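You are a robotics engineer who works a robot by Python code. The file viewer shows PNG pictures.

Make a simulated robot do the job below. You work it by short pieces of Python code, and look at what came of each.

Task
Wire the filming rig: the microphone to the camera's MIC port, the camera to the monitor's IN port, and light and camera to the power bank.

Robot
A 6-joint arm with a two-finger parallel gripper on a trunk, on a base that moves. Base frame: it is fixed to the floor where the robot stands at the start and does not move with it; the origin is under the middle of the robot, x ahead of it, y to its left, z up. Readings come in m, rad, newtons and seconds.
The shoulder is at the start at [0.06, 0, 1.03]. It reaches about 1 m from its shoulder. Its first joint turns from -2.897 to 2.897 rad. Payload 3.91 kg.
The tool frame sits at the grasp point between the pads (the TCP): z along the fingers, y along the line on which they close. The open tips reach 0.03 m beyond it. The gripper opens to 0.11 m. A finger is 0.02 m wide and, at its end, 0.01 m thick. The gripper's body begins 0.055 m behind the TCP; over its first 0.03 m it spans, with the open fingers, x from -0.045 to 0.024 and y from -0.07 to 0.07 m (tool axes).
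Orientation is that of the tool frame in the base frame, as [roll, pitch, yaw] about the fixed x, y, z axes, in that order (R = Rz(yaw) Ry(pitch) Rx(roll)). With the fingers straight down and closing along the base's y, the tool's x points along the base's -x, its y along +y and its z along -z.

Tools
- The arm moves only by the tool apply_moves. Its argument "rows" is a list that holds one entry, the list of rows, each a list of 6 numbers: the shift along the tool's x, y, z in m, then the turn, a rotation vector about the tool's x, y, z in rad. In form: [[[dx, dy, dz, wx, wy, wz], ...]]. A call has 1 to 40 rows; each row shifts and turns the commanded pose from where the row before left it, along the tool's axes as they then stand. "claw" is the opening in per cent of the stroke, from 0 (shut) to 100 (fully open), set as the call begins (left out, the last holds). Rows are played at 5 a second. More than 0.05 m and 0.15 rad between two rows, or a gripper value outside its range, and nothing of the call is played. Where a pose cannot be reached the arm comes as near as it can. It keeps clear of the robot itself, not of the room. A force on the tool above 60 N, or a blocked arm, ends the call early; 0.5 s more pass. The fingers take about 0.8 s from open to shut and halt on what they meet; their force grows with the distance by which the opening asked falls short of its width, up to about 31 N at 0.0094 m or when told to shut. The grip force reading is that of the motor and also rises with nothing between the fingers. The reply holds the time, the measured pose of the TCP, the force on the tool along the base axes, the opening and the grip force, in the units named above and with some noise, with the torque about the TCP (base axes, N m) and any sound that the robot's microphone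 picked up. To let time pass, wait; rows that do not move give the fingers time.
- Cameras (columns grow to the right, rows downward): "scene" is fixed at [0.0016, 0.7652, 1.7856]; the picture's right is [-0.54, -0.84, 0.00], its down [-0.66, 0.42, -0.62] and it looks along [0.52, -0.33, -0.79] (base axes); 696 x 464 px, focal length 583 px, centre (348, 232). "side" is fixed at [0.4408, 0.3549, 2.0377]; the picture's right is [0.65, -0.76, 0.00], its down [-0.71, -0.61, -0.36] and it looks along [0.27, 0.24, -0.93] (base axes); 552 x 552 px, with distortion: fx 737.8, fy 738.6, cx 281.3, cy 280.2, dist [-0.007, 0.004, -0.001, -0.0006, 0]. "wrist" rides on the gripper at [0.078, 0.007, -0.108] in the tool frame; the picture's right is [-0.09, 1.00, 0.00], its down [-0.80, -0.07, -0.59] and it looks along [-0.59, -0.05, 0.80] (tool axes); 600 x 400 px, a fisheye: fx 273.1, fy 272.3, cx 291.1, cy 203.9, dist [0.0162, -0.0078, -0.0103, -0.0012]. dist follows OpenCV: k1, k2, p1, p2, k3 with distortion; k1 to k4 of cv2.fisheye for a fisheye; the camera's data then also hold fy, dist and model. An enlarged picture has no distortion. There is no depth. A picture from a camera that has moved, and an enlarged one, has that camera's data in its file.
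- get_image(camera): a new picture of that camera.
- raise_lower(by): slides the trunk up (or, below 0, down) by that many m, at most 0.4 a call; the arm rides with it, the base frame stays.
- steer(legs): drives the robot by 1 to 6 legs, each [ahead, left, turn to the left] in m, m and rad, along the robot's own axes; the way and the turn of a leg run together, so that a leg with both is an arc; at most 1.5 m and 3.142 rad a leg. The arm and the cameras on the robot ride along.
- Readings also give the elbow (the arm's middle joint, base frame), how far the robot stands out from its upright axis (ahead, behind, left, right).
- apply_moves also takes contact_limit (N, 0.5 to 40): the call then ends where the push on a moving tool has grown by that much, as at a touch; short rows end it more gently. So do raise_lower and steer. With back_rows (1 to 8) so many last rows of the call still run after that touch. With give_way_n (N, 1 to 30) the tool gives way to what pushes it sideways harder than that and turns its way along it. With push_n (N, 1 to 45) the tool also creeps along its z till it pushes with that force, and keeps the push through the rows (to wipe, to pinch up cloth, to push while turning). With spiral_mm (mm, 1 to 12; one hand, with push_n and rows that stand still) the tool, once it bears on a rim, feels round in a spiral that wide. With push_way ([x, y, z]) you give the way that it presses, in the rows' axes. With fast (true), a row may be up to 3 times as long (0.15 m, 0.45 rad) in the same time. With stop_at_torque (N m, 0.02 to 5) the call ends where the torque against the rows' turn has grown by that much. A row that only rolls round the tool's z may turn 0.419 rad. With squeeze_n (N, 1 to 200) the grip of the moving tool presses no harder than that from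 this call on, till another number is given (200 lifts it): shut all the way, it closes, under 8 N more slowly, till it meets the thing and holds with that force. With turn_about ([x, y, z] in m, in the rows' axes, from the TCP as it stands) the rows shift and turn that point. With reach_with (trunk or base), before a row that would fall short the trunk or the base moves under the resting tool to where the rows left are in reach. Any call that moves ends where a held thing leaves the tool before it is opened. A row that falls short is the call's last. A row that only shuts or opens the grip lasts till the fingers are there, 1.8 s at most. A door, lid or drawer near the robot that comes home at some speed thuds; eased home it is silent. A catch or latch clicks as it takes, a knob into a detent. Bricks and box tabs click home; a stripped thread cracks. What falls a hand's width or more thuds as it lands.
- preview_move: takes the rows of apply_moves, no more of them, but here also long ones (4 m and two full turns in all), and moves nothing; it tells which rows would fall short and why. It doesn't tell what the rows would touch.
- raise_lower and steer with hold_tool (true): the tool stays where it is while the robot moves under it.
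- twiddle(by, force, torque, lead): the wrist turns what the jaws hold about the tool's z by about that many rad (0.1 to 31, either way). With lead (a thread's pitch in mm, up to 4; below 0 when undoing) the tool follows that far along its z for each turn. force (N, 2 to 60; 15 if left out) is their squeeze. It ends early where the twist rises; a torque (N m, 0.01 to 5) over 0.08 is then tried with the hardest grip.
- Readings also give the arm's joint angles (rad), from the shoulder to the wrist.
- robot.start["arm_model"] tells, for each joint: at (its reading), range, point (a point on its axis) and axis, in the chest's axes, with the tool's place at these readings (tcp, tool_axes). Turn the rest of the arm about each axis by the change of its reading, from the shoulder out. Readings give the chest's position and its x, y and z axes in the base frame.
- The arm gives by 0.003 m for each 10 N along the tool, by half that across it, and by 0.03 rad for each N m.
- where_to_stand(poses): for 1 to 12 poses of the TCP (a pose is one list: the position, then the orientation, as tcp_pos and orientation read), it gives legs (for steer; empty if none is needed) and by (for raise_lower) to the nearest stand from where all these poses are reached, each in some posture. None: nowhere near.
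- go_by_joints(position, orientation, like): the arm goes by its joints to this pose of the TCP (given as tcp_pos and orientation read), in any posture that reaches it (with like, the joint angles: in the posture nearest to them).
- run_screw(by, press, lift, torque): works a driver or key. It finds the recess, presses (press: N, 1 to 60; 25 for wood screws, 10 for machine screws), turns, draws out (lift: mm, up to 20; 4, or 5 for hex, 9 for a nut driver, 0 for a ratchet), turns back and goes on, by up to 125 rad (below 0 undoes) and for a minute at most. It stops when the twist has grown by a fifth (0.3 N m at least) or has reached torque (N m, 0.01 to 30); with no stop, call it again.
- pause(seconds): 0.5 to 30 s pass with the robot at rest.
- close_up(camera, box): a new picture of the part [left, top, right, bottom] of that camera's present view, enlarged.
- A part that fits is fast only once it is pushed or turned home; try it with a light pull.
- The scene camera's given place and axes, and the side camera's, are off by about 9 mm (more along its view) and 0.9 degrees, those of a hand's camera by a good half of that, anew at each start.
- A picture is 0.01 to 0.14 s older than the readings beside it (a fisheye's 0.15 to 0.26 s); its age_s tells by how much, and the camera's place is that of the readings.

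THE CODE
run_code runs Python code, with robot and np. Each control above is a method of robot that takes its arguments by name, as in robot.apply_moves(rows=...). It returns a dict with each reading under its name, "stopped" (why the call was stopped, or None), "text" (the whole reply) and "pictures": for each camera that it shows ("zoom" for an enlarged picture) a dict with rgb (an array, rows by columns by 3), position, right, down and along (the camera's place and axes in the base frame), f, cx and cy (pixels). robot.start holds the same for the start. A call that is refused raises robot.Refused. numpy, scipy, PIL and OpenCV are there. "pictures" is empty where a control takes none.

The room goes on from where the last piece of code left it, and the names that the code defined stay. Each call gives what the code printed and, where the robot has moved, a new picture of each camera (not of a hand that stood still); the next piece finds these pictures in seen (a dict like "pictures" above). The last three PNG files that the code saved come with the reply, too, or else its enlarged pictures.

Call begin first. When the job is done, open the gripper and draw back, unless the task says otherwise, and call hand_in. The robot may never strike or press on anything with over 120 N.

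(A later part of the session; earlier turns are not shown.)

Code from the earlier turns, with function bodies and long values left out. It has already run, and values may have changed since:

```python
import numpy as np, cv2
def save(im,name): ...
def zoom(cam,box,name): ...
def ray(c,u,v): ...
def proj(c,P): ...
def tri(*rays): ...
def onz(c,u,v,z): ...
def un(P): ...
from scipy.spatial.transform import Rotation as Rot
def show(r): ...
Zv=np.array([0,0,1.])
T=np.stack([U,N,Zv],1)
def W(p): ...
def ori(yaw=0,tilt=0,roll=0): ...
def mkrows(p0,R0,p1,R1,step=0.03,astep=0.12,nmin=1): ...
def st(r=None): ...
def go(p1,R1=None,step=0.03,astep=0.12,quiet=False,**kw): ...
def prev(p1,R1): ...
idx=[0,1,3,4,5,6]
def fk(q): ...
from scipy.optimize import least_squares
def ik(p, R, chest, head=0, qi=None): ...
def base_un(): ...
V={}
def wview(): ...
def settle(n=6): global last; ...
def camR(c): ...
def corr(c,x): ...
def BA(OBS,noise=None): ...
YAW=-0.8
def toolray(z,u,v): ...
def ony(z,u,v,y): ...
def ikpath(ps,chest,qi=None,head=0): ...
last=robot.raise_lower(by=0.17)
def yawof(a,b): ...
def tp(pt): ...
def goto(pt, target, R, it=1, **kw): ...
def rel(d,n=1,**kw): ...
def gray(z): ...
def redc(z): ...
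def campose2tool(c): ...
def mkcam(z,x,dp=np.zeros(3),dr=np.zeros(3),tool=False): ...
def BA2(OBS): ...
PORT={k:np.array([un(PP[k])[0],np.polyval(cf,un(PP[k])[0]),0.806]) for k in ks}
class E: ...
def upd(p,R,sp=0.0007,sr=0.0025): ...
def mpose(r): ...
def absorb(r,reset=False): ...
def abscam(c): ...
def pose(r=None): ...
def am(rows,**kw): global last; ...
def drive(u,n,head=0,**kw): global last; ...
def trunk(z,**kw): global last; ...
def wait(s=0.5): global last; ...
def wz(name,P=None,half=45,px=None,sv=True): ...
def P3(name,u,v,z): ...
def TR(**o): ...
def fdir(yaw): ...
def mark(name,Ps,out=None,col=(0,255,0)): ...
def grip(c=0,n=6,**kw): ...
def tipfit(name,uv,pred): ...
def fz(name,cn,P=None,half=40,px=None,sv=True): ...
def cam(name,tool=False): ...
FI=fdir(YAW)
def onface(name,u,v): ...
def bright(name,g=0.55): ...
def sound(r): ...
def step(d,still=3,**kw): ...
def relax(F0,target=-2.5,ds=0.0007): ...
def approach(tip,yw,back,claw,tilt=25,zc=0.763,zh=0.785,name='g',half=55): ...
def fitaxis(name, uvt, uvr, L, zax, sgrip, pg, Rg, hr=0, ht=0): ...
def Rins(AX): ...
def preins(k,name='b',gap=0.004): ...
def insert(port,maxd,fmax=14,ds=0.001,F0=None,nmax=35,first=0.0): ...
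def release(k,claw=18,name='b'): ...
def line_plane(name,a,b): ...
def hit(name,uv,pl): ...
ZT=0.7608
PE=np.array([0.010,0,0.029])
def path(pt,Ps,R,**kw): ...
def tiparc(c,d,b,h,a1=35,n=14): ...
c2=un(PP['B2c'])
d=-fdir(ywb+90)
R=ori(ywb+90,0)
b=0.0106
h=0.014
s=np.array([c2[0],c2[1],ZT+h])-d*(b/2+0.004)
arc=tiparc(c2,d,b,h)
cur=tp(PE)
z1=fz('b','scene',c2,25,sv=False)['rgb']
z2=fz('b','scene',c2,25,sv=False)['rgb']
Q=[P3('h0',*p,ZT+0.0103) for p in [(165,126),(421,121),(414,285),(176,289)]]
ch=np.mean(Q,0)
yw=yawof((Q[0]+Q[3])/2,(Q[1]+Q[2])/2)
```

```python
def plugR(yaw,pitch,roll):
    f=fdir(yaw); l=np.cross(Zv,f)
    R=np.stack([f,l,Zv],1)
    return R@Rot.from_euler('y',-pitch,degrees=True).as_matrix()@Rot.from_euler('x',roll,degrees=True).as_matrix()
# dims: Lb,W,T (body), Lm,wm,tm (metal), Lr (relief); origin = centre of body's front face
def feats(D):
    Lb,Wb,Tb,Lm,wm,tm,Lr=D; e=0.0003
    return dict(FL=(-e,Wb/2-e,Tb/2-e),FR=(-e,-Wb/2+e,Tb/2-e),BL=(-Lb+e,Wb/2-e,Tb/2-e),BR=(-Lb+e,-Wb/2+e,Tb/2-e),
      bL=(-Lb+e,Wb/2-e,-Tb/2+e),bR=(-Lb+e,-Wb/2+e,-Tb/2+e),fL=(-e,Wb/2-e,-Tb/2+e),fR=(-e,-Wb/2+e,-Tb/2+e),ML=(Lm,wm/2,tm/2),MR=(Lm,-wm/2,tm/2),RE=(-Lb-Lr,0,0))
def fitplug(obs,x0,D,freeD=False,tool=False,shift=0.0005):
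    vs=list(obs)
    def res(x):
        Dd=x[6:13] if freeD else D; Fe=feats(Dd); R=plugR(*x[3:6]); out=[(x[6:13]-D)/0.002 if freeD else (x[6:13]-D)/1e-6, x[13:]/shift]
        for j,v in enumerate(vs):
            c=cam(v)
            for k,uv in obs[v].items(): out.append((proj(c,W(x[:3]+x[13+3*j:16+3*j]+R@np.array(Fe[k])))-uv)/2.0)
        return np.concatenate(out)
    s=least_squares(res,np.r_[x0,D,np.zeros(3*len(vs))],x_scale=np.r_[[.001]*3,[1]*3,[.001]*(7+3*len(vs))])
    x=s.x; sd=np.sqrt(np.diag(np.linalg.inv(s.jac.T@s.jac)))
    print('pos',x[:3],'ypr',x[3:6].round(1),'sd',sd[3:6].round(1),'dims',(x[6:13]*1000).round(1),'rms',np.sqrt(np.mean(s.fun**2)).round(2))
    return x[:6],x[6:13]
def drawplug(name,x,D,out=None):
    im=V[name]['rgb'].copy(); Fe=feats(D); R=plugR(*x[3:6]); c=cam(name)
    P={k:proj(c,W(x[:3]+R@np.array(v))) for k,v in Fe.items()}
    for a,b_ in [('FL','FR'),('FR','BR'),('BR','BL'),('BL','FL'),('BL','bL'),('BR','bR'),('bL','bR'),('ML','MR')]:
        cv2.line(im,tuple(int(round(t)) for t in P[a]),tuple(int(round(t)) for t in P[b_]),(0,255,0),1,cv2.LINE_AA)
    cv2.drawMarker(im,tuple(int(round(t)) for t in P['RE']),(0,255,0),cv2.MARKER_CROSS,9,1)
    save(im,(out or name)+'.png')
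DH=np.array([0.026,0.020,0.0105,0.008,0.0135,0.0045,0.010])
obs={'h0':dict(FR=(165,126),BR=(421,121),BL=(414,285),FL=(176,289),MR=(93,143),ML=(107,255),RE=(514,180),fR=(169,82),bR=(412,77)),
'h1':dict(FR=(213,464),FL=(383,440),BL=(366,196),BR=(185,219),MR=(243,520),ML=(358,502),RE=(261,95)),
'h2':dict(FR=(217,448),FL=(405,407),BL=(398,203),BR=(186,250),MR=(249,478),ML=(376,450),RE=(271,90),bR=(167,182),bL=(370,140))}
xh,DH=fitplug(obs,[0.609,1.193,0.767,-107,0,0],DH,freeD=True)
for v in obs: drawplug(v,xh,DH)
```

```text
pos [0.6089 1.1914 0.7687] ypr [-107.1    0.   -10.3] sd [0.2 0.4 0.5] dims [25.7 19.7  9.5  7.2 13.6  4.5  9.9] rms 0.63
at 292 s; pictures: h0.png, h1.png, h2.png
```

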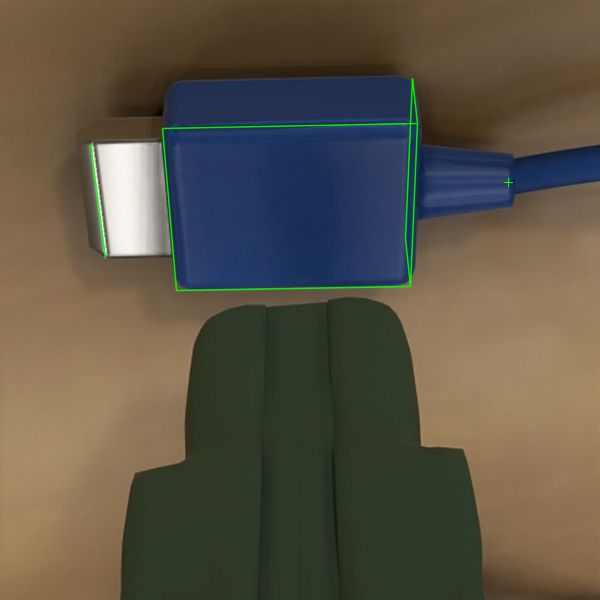

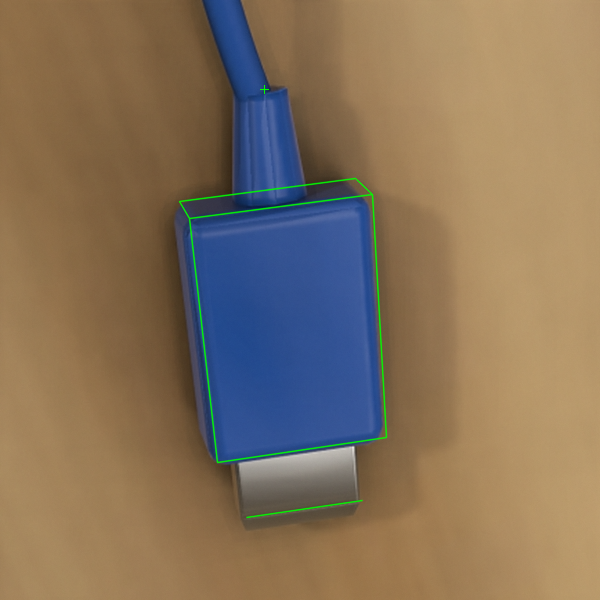

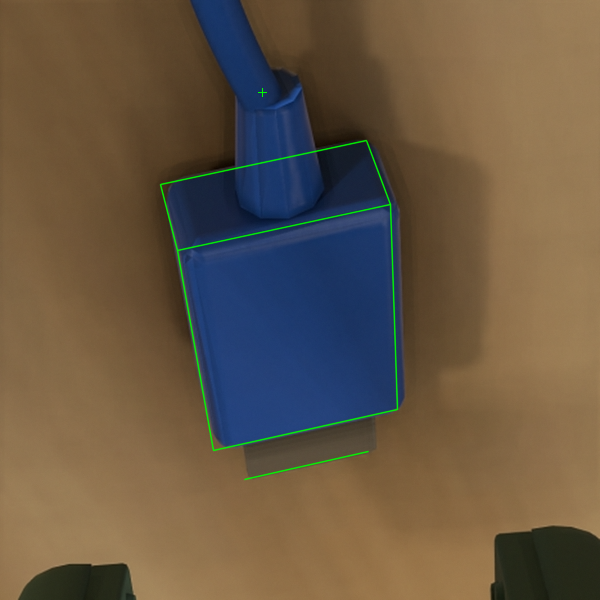

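```python
yw=xh[3]; front=xh[:3].copy()
approach(front,yw,0.0215,28,zc=0.7633,zh=0.782)
grip(0); wait(); pg,Rg=pose(); wz('g1',px=(293,165),half=40); bright('g1',0.7)
rel([0,0,0.025],6); wait(); wz('g2',px=(293,165),half=40); bright('g2',0.7)
```

```text
t 292.5 tcp [0.5851 1.1987 0.8101] F [ 0.   0.6 -0.4] Tq [-0.01  0.03  0.  ] w 0.0309 ff 0.1 stop None
   pt err mm [-0.13  0.04 -0.2 ] rot [-0.01 -0.    0.04]
t 293.6 tcp [0.585  1.199  0.7969] F [-0.8  0.6 -0.7] Tq [-0.01 -0.01 -0.01] w 0.0309 ff 0.0 stop None
   pt err mm [-0.3   0.25  0.33] rot [-0.01 -0.    0.04]
t 294.6 tcp [0.5853 1.1989 0.7917] F [-0.  -0.1  0.6] Tq [ 0.    0.01 -0.02] w 0.0309 ff 0.0 stop None
   pt err mm [0.   0.19 0.14] rot [-0.01 -0.    0.04]
t 296.8 tcp [0.5851 1.1989 0.7918] F [0.  0.3 2.5] Tq [-0.03 -0.02  0.  ] w 0.0189 ff 30.3 stop None
t 299.0 tcp [0.5851 1.1985 0.8166] F [-0.6  0.8 -0.4] Tq [-0.   -0.01  0.02] w 0.0189 ff 31.5 stop None
at 299 s; pictures: scene, wrist, side, g.png, g1.png, g2.png
```

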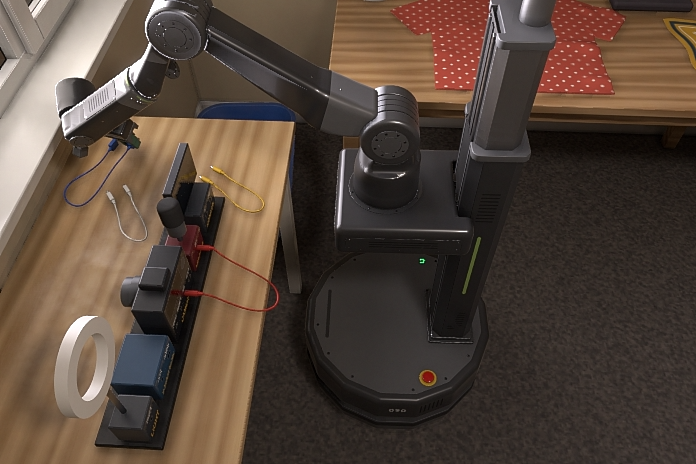

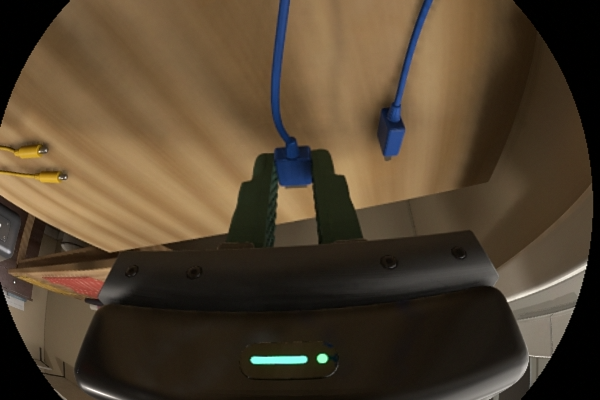

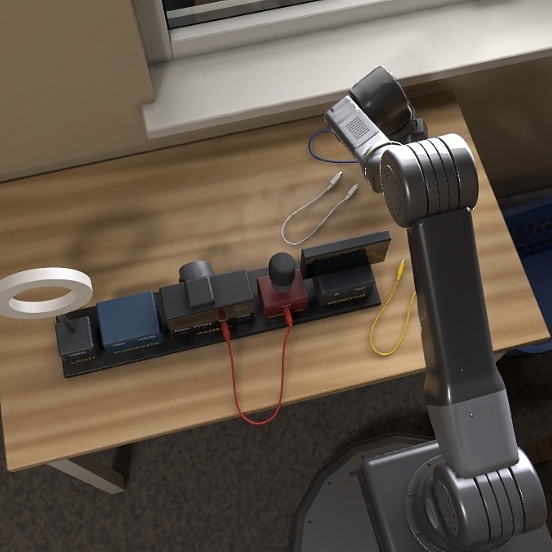

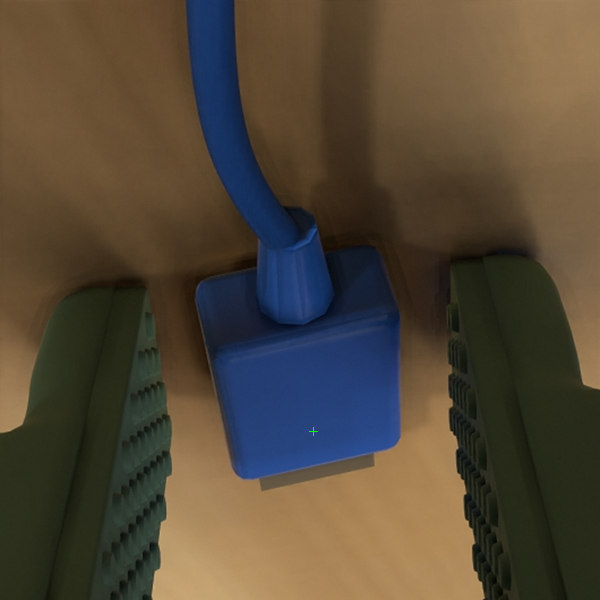

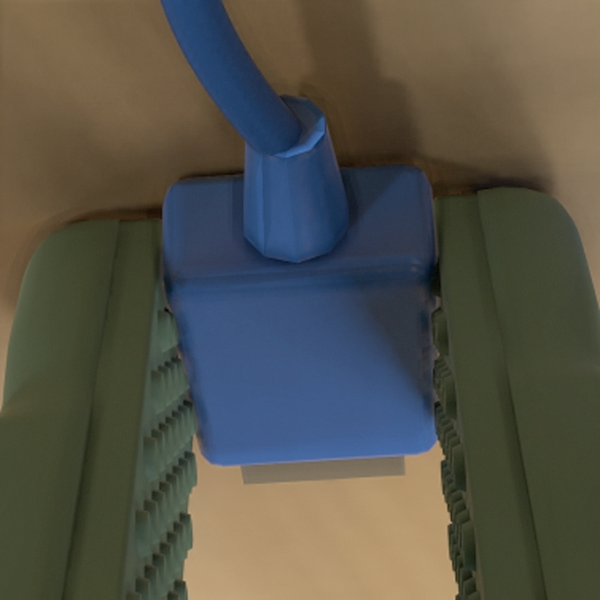

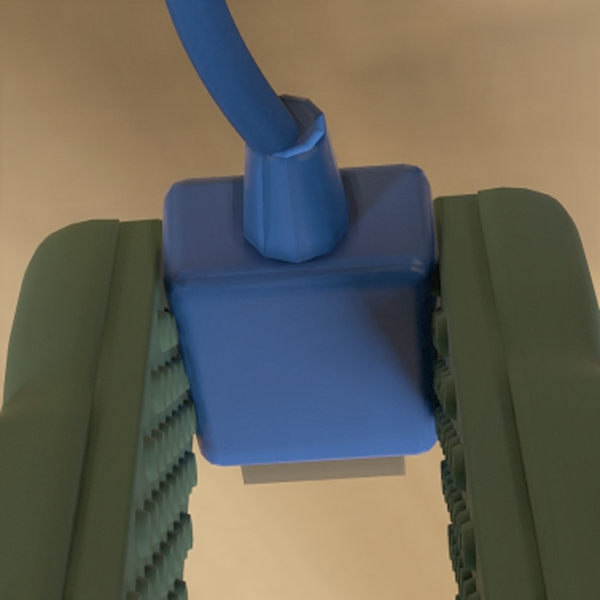

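```python
def inhand(name,obs,D,Ltip,x0):
    x,_=fitplug({name:obs},x0,D,shift=1e-6); drawplug(name,x,D)
    p,R=V[name]['est']; Rp=R.T@T@plugR(*x[3:6]); o=R.T@(W(x[:3])-p)
    print('front at grasp',un(pg+Rg@o))
    return o+Rp[:,0]*Ltip,Rp
TIP,RP=inhand('g2',dict(FR=(200,465),FL=(437,450),BL=(433,265),BR=(166,287),bR=(164,182),bL=(428,163),MR=(244,484),ML=(405,474),RE=(286,126)),DH,0.009,xh+[0,0,0.025,0,0,10])
print(TIP,RP)
p,_=pose(); p=un(p)
go(p+[0.0,-0.01,0.12],None,step=0.012)
```

```text
pos [0.6066 1.1919 0.7935] ypr [-107.2   -1.4    0.3] sd [0.2 0.3 0.4] dims [25.7 19.7  9.5  7.2 13.6  4.5  9.9] rms 0.68
front at grasp [0.6065 1.1923 0.7687]
[-0.0186  0.      0.0344] [[-0.8949 -0.0063 -0.4461]
 [-0.0042  1.     -0.0057]
 [ 0.4462 -0.0032 -0.8949]]
t 302.0 tcp [0.585  1.1883 0.9369] F [ 0.7  0.  -0.5] Tq [-0.01 -0.01  0.01] w 0.0189 ff 31.8 stop None
   err [-0.0601 -0.0815  0.3749] [-0.01 -0.    0.01]
at 302 s; pictures: scene, wrist, side, g2.png
```

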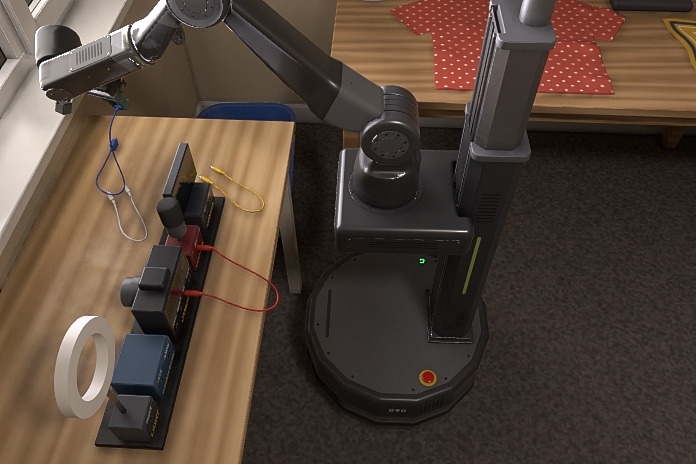

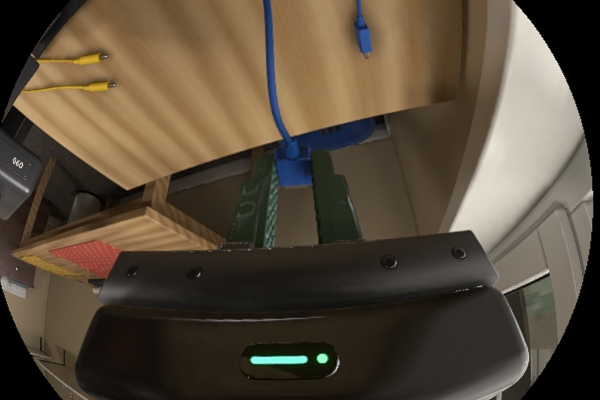

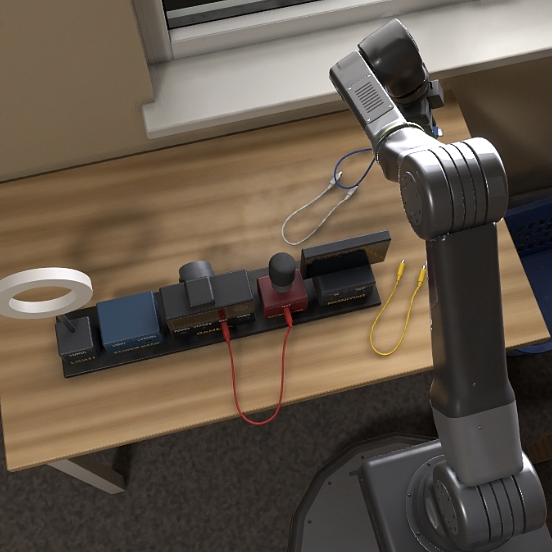

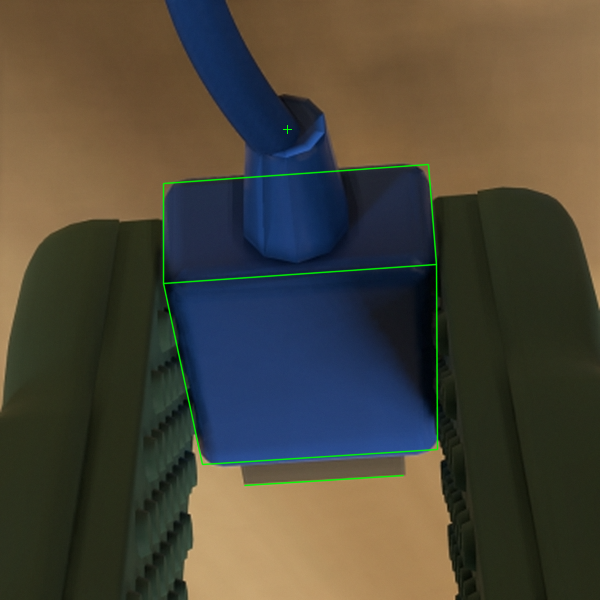

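```python
oc=cam('g2',True)['position']; TIP=oc+(TIP-oc)*1.018; AX=RP[:,0]; print(TIP,un(pg+Rg@TIP))
q=np.array(last['joint angles'])[idx]
ikpath([([0.63,1.17,1.1],-107,25),([0.63,1.15,1.2],-60,25),([0.62,1.12,1.2],0,25)],(0.45,0.506,1.0),q)
go([0.62,1.18,1.08],None,step=0.012)
trunk(1.115)
go([0.63,1.15,1.30],ori(-70,25),step=0.012,astep=0.06)
go([0.60,1.08,1.31],ori(YAW,25),step=0.012,astep=0.06); wait(1.5); print(last['joint angles'])
```

```text
[-0.0203 -0.0001  0.037 ] [0.6176 1.1888 0.7669]
[0.63, 1.17, 1.1] -107 25 [ 0.06  0.81  0.83 -0.42  1.61  1.81] 0.0
[0.63, 1.15, 1.2] -60 25 [ 0.08  0.56  0.95 -0.36  1.39  0.99] 0.0
[0.62, 1.12, 1.2] 0 25 [ 0.22  0.42  1.07  0.1   1.23 -0.23] 0.0
t 305.4 tcp [0.6205 1.1805 1.0804] F [ 0.3  0.1 -0.6] Tq [-0.   -0.01 -0.01] w 0.0188 ff 30.7 stop None
   err [0.5315 0.4751 0.3996] [-0.02  0.    0.02]
chest 1.1142
t 307.6 tcp [0.6225 1.1828 1.1948] F [-0.  -0.1 -0.8] Tq [-0.02  0.01 -0.01] w 0.0188 ff 31.5 stop None
t 310.4 tcp [0.63   1.1491 1.3001] F [ 0.2  0.6 -0.8] Tq [ 0.01 -0.   -0.01] w 0.0189 ff 30.5 stop None
   err [ 0.041  -0.8511  0.0562] [ 0.16 -0.09 -0.13]
t 315.2 tcp [0.5993 1.0798 1.31  ] F [0.3 0.1 0.2] Tq [ 0.02  0.03 -0.03] w 0.0189 ff 30.9 stop None
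   err [-0.7478 -0.1818  0.    ] [ 0.03  0.03 -0.04]
[0.192, 0.304, 0.0, 1.236, 0.079, 1.171, -0.185]
at 317 s; pictures: scene, wrist, side
```

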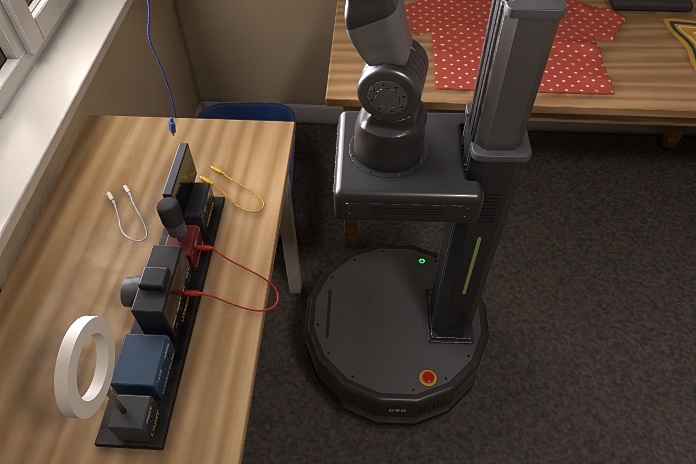

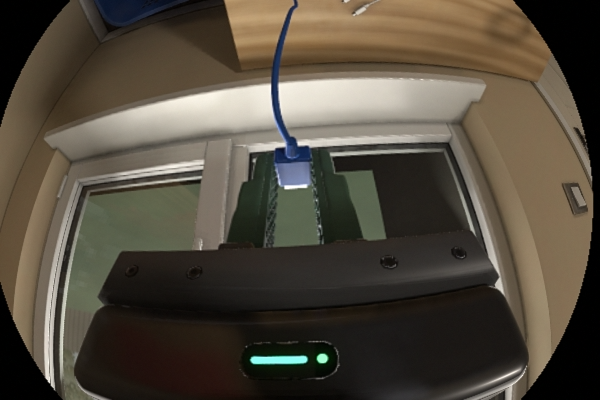

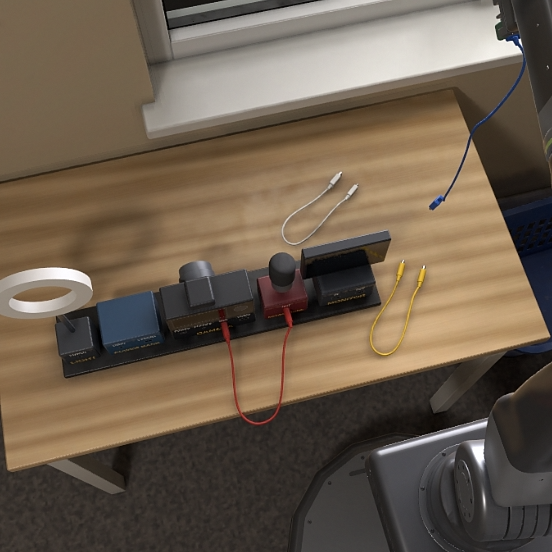

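```python
print(TR(scene=(173,135),side=(431,208)),tp(TIP))
fz('a','scene',px=(173,120),half=25); fz('b','side',px=(438,200),half=25);
```

```text
(array([0.5733, 1.0735, 0.8459]), [0.0015, 0.0015]) [0.5998 1.1139 1.2851]
at 322 s; pictures: a.png, b.png
```

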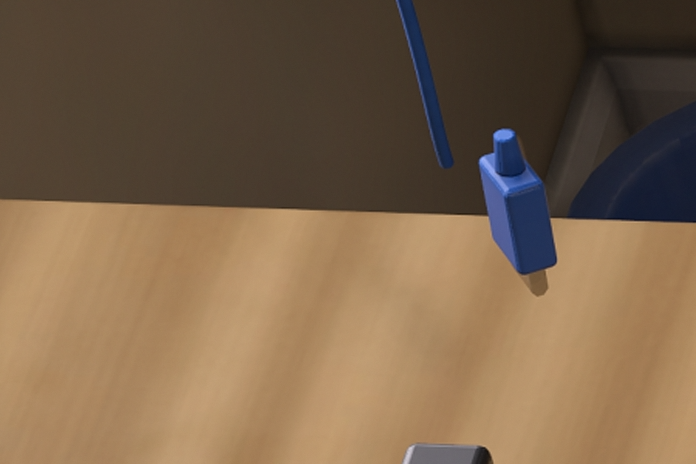

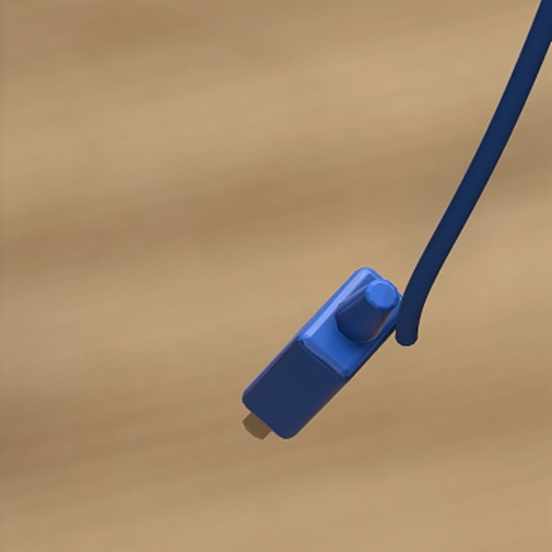

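```python
wait(8)
ims=[]
for i in range(3):
    ims.append(fz('a','scene',px=(176,120),half=25,sv=False)['rgb'][:,200:650]); wait(0.5)
save(np.hstack(ims),'a.png'); fz('b','side',px=(438,200),half=25); print(last['text'])
```

```text
clock: 336.9
tcp_pos: [1.1122, 0.5355, 1.3099]
orientation: [3.14, 0.438, -2.204]
ft_force: [0.8, 0.1, -1.4]
mean force: [0.16, -0.14, -0.24]
ft_torque: [-0.01, -0.01, 0.03]
width: 0.0188
finger_force: 31.3
joint angles: [0.192, 0.304, 0.0, 1.236, 0.079, 1.171, -0.185]
elbow: [0.7533, 0.258, 1.5385]
trunk travel left (down, up): [-0.53, 0.01]
robot x, y, heading: [0.6606, 0.1525, 0.961]
stands out: [0.592, 0.28, 0.28, 0.28]
chest position: [0.6642, 0.155, 1.1141]
chest axes: [[0.5723, 0.8201, -0.0007], [-0.8201, 0.5723, 0.0003], [0.0007, 0.0004, 1.0]]
at 338 s; pictures: scene, wrist, side, a.png, b.png
```

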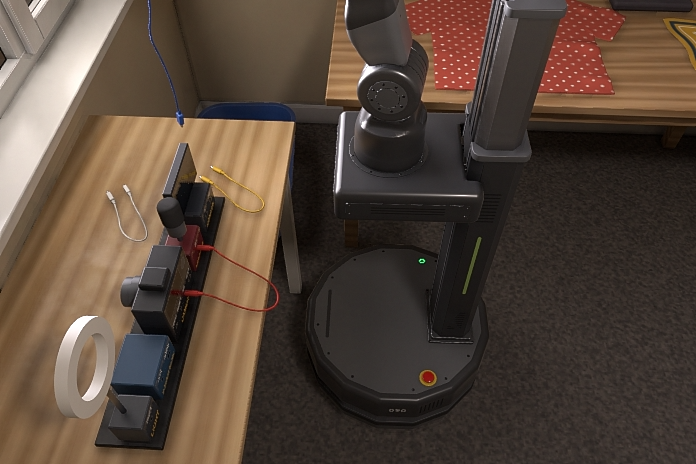

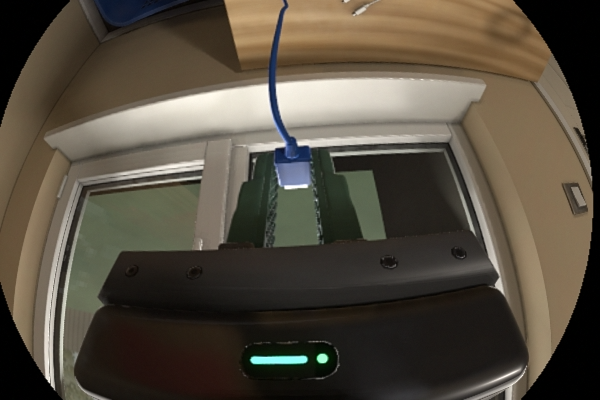

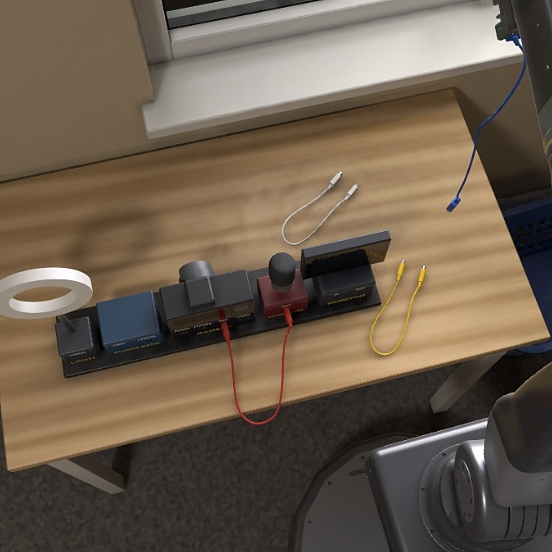

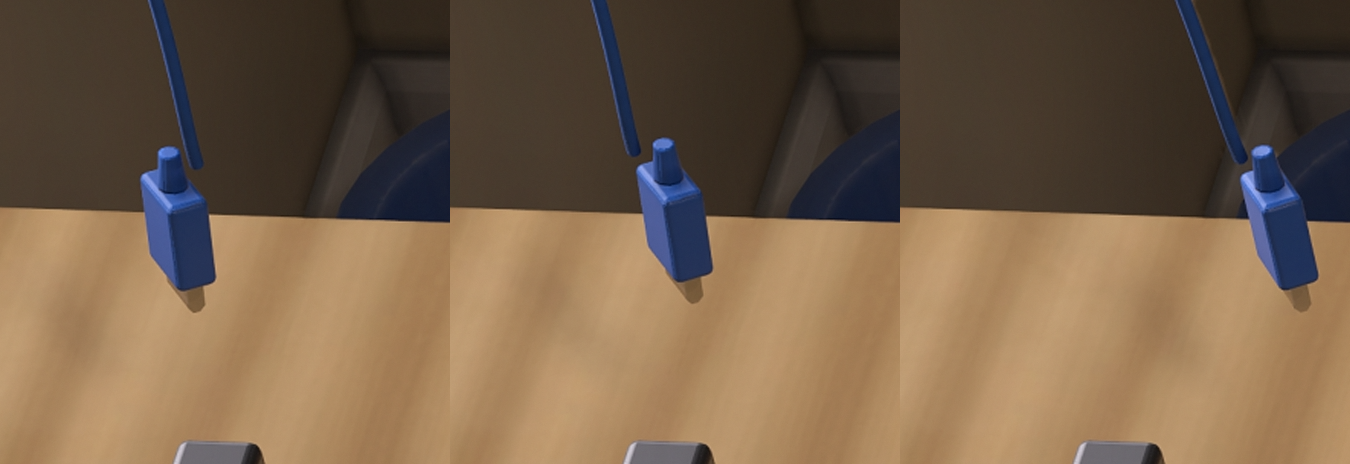

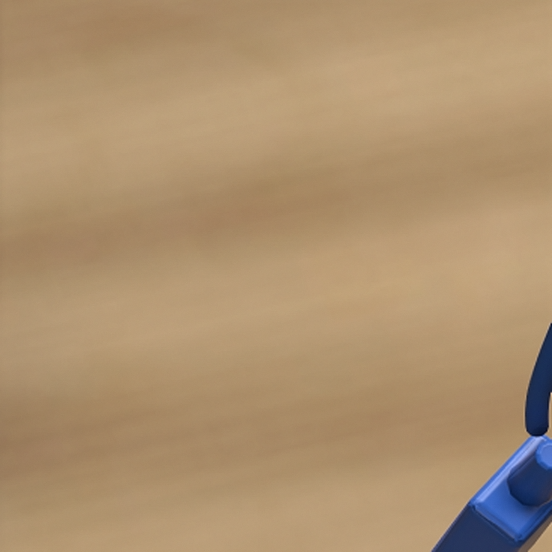

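```python
p=tp(TIP); R=ori(YAW,25)
goto(TIP,p+[0,0,-0.07],R,step=0.01)
goto(TIP,p+[0,0,-0.092],R,step=0.003); wait(1.5)
z1=fz('a','scene',[0.6,1.04,0.78],35,sv=False)['rgb']
goto(TIP,p+[0.02,-0.07,-0.12],R,step=0.005); wait(1)
z2=fz('a','scene',[0.6,1.04,0.78],35,sv=False)['rgb']
goto(TIP,p+[0.02,-0.12,-0.17],R,step=0.005); wait(1)
z3=fz('a','scene',[0.6,1.04,0.78],35,sv=False)['rgb']
save(np.hstack([z[:,130:570] for z in (z1,z2,z3)]),'a.png')
```

```text
t 343.7 tcp [0.5994 1.0798 1.2397] F [ 0.8  0.4 -0.2] Tq [ 0.01 -0.03  0.  ] w 0.0188 ff 30.9 stop None
   pt err mm [ 0.1  -0.04 -0.32] rot [ 0.03  0.02 -0.03]
t 345.7 tcp [0.5987 1.08   1.218 ] F [ 0.5 -0.2  0.8] Tq [-0.01 -0.01 -0.01] w 0.0188 ff 30.8 stop None
   pt err mm [-0.56  0.13  0.01] rot [ 0.02  0.02 -0.03]
t 351.1 tcp [0.6192 1.0097 1.1901] F [ 0.1 -0.8 -1.3] Tq [0.05 0.03 0.03] w 0.0188 ff 31.2 stop None
   pt err mm [-0.06 -0.14  0.14] rot [ 0.02  0.02 -0.02]
t 355.9 tcp [0.6193 0.9597 1.1404] F [ 1.2  0.2 -0.7] Tq [-0.    0.02 -0.01] w 0.0188 ff 30.7 stop None
   pt err mm [ 0.05 -0.12  0.37] rot [ 0.02  0.01 -0.02]
at 357 s; pictures: scene, wrist, side, a.png
```

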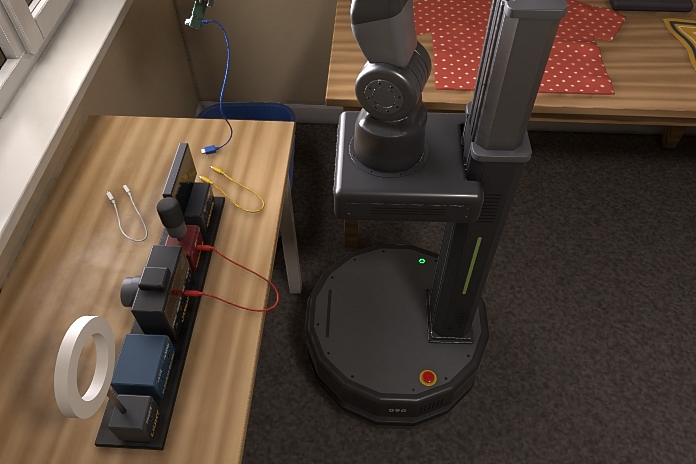

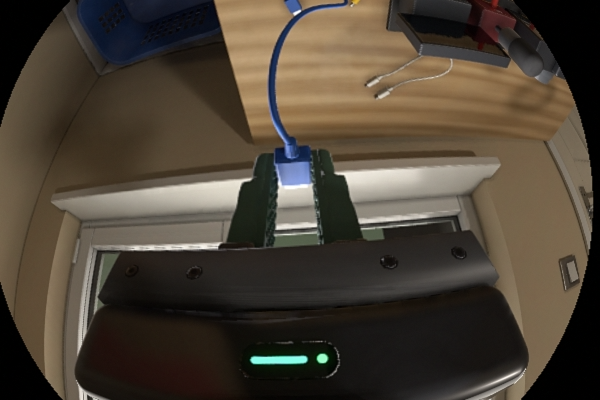

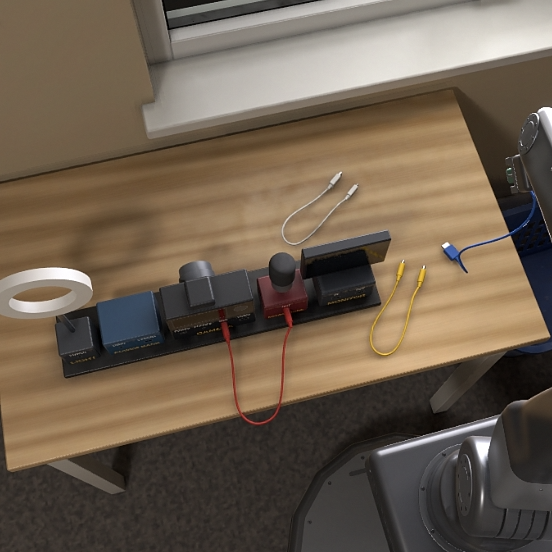

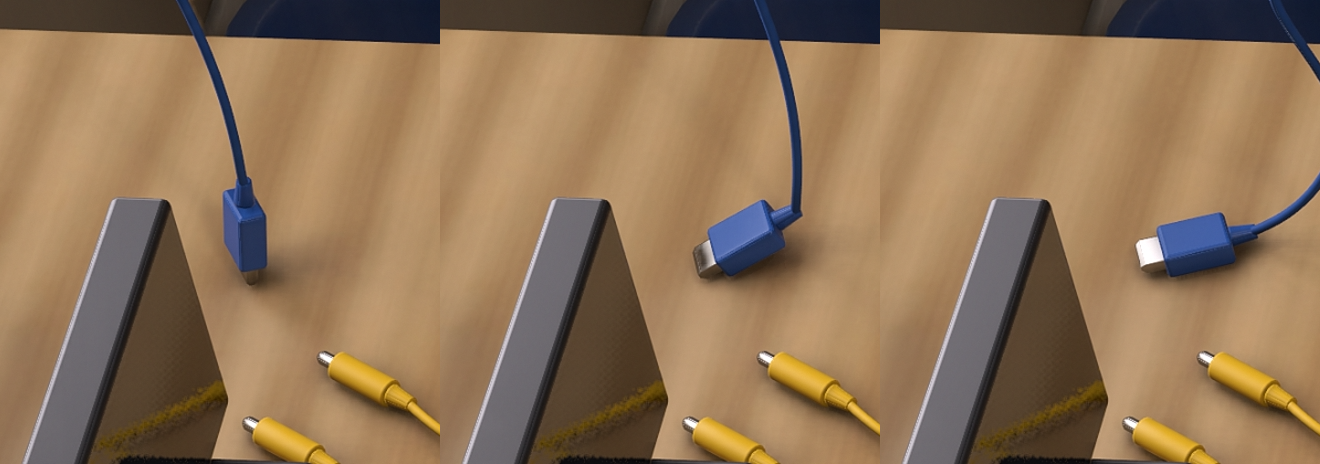

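```python
drive(0.40,0.33,hold_tool=True)
trunk(0.93,hold_tool=True)
AXb=AX.copy()
def Rins2(RP): return T@plugR(YAW,0,0)@RP.T
RI=Rins2(RP)
goto(TIP,[0.50,0.945,1.03],RI,step=0.008)
trunk(0.78,hold_tool=True)
goto(TIP,[0.41,0.935,0.92],RI,step=0.008); wait(0.5)
```

```text
base (array([0.4047, 0.3417]), np.float64(-0.0014993893988253237)) None
t 361.0 tcp [0.6212 0.9693 1.1395] F [ 0.5 -0.3 -1.1] Tq [ 0.01 -0.01 -0.01] w 0.0188 ff 30.7 stop None
chest 0.9319
t 364.1 tcp [0.6209 0.9683 1.1433] F [-0.9 -0.1 -0.3] Tq [ 0.    0.03 -0.05] w 0.0188 ff 31.5 stop None
t 368.7 tcp [0.4994 0.9101 1.0527] F [ 0.4 -0.4 -0.8] Tq [ 0.02  0.   -0.01] w 0.0188 ff 31.1 stop None
   pt err mm [-0.06 -0.2  -1.29] rot [0.05 0.02 0.04]
chest 0.7774
t 371.5 tcp [0.4993 0.9097 1.0522] F [ 0.8  0.4 -0.1] Tq [-0.01  0.02  0.04] w 0.0188 ff 30.9 stop None
t 375.5 tcp [0.4096 0.8999 0.9438] F [-0.5 -0.3 -0.2] Tq [ 0.02  0.   -0.02] w 0.0188 ff 30.7 stop None
   pt err mm [ 0.19 -0.4  -0.28] rot [-0.01  0.02 -0.02]
at 376 s; pictures: scene, wrist, side
```

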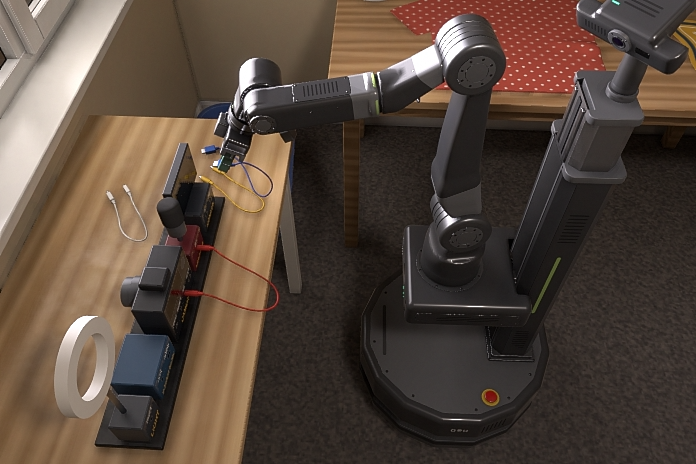

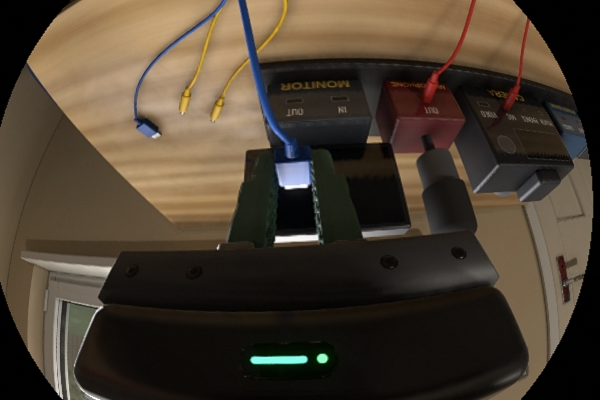

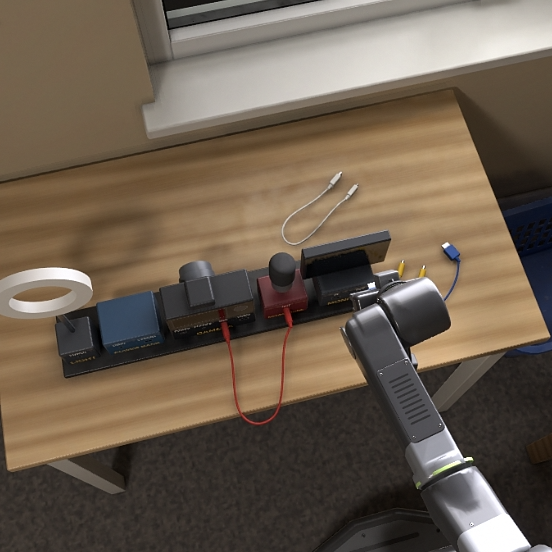

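```python
preins('IN',gap=0.006)
wz('g3',px=(293,165),half=40); bright('g3',0.6)
```

```text
t 379.8 tcp [0.3657 0.9024 0.8289] F [ 0.3  0.1 -1. ] Tq [ 0.02  0.04 -0.02] w 0.0188 ff 30.8 stop None
   pt err mm [ 1.   -0.82 -1.14] rot [-0.03 -0.14 -0.01]
t 381.0 tcp [0.3651 0.9223 0.8295] F [-0.4  1.1 -0.2] Tq [0.   0.   0.01] w 0.0188 ff 31.2 stop None
   pt err mm [ 0.09  0.07 -0.51] rot [0.05 0.04 0.  ]
at 382 s; pictures: scene, wrist, side, b.png, g3.png
```

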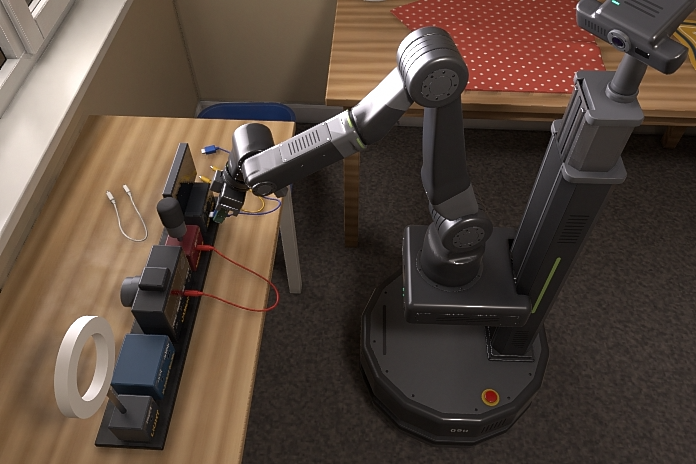

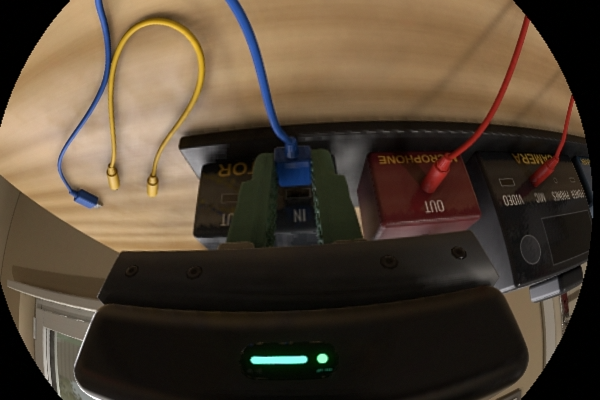

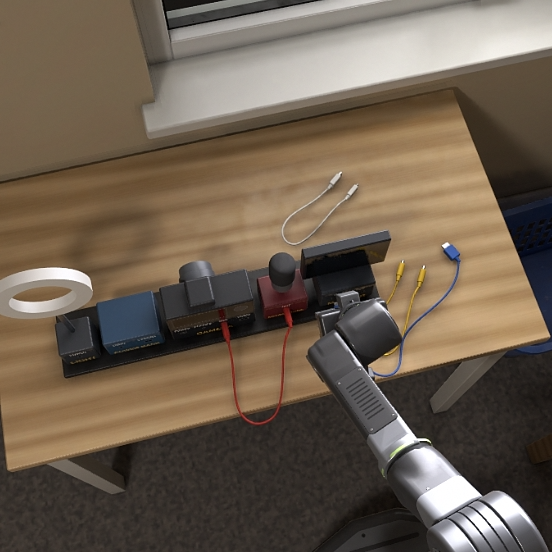

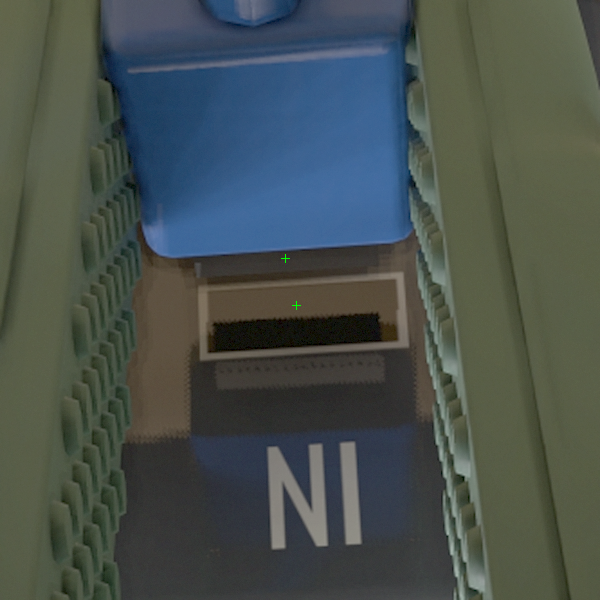

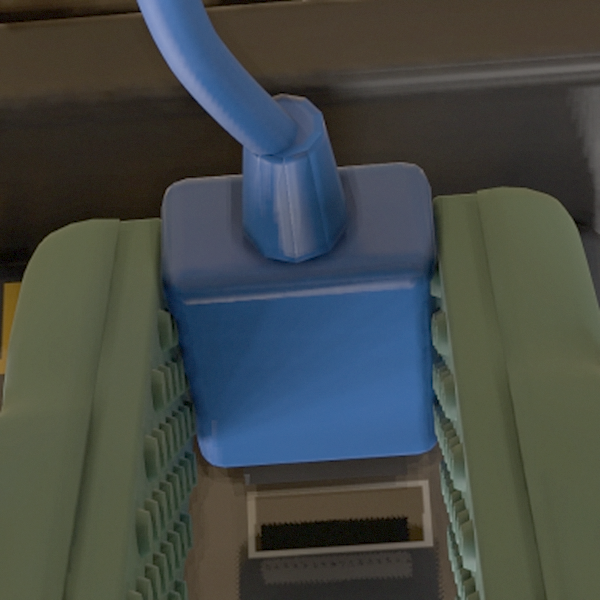

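```python
def mirror(P): return P-2*((P-PORT['MIC'])@FI)*FI
def trimirror(name,uv,uvm):
    o,d=ray(cam(name),*uv); o2,d2=ray(cam(name),*uvm); o,d,o2,d2=map(un,(o,d,o2,d2))
    return tri((o,d),(mirror(o2),d2-2*(d2@FI)*FI))
pt=onface('b',303,317); print((pt-PORT['IN'])*1000, 'slot w,h',np.linalg.norm(onface('b',204,321)-onface('b',402,312)),np.linalg.norm(onface('b',301,280)-onface('b',304,354)))
for a,b_ in [((286,250),(304,430)),((286,277),(299,356))]:
    P,e=trimirror('b',a,b_); print((P-pt)*1000,e)
print((tp(TIP)-pt)*1000)
fz('a','scene',PORT['IN'],15); fz('c','side',PORT['IN'],15);
```

```text
[-0.467   0.0413  1.1382] slot w,h 0.01579759899918206 0.006731338561850967
[  0.491 -15.119   2.647] [0.0001, 0.0001]
[ 0.7298 -6.6031  0.0125] [0.0002, 0.0002]
[ 0.9223 -6.0031 -1.9876]
at 382 s; pictures: a.png, c.png
```

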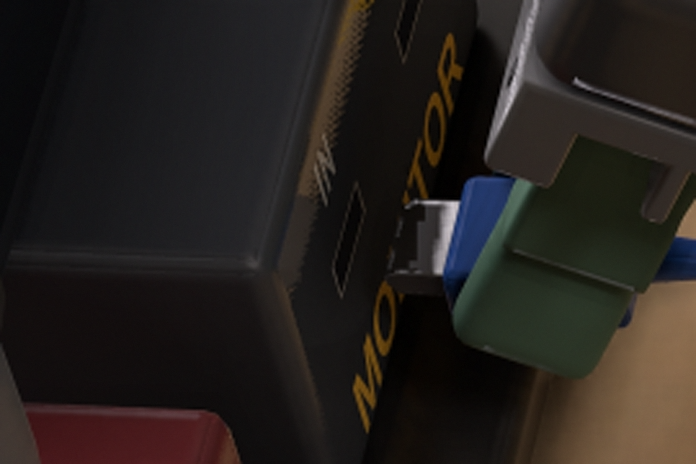

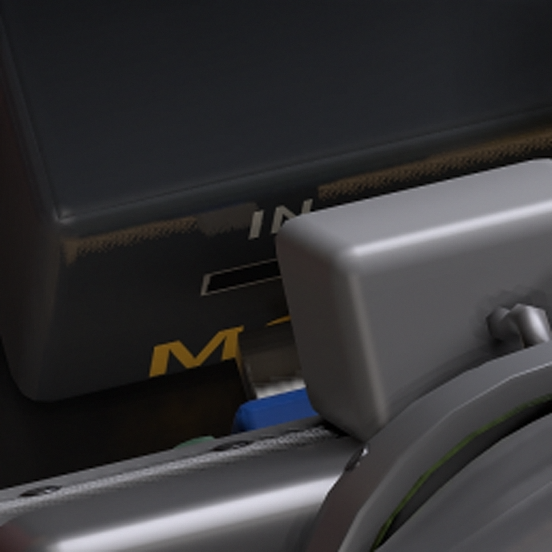

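```python
step(np.array([-0.0007,0.003,0.0021])); wait(0.5)
wz('b',pt,34); mark('b',[pt,tp(TIP)]); bright('b'); fz('a','scene',PORT['IN'],15); print((tp(TIP)-pt)*1000)
```

```text
[ 0.5715 -3.1227 -0.0997]
at 383 s; pictures: scene, wrist, side, b.png, a.png
```

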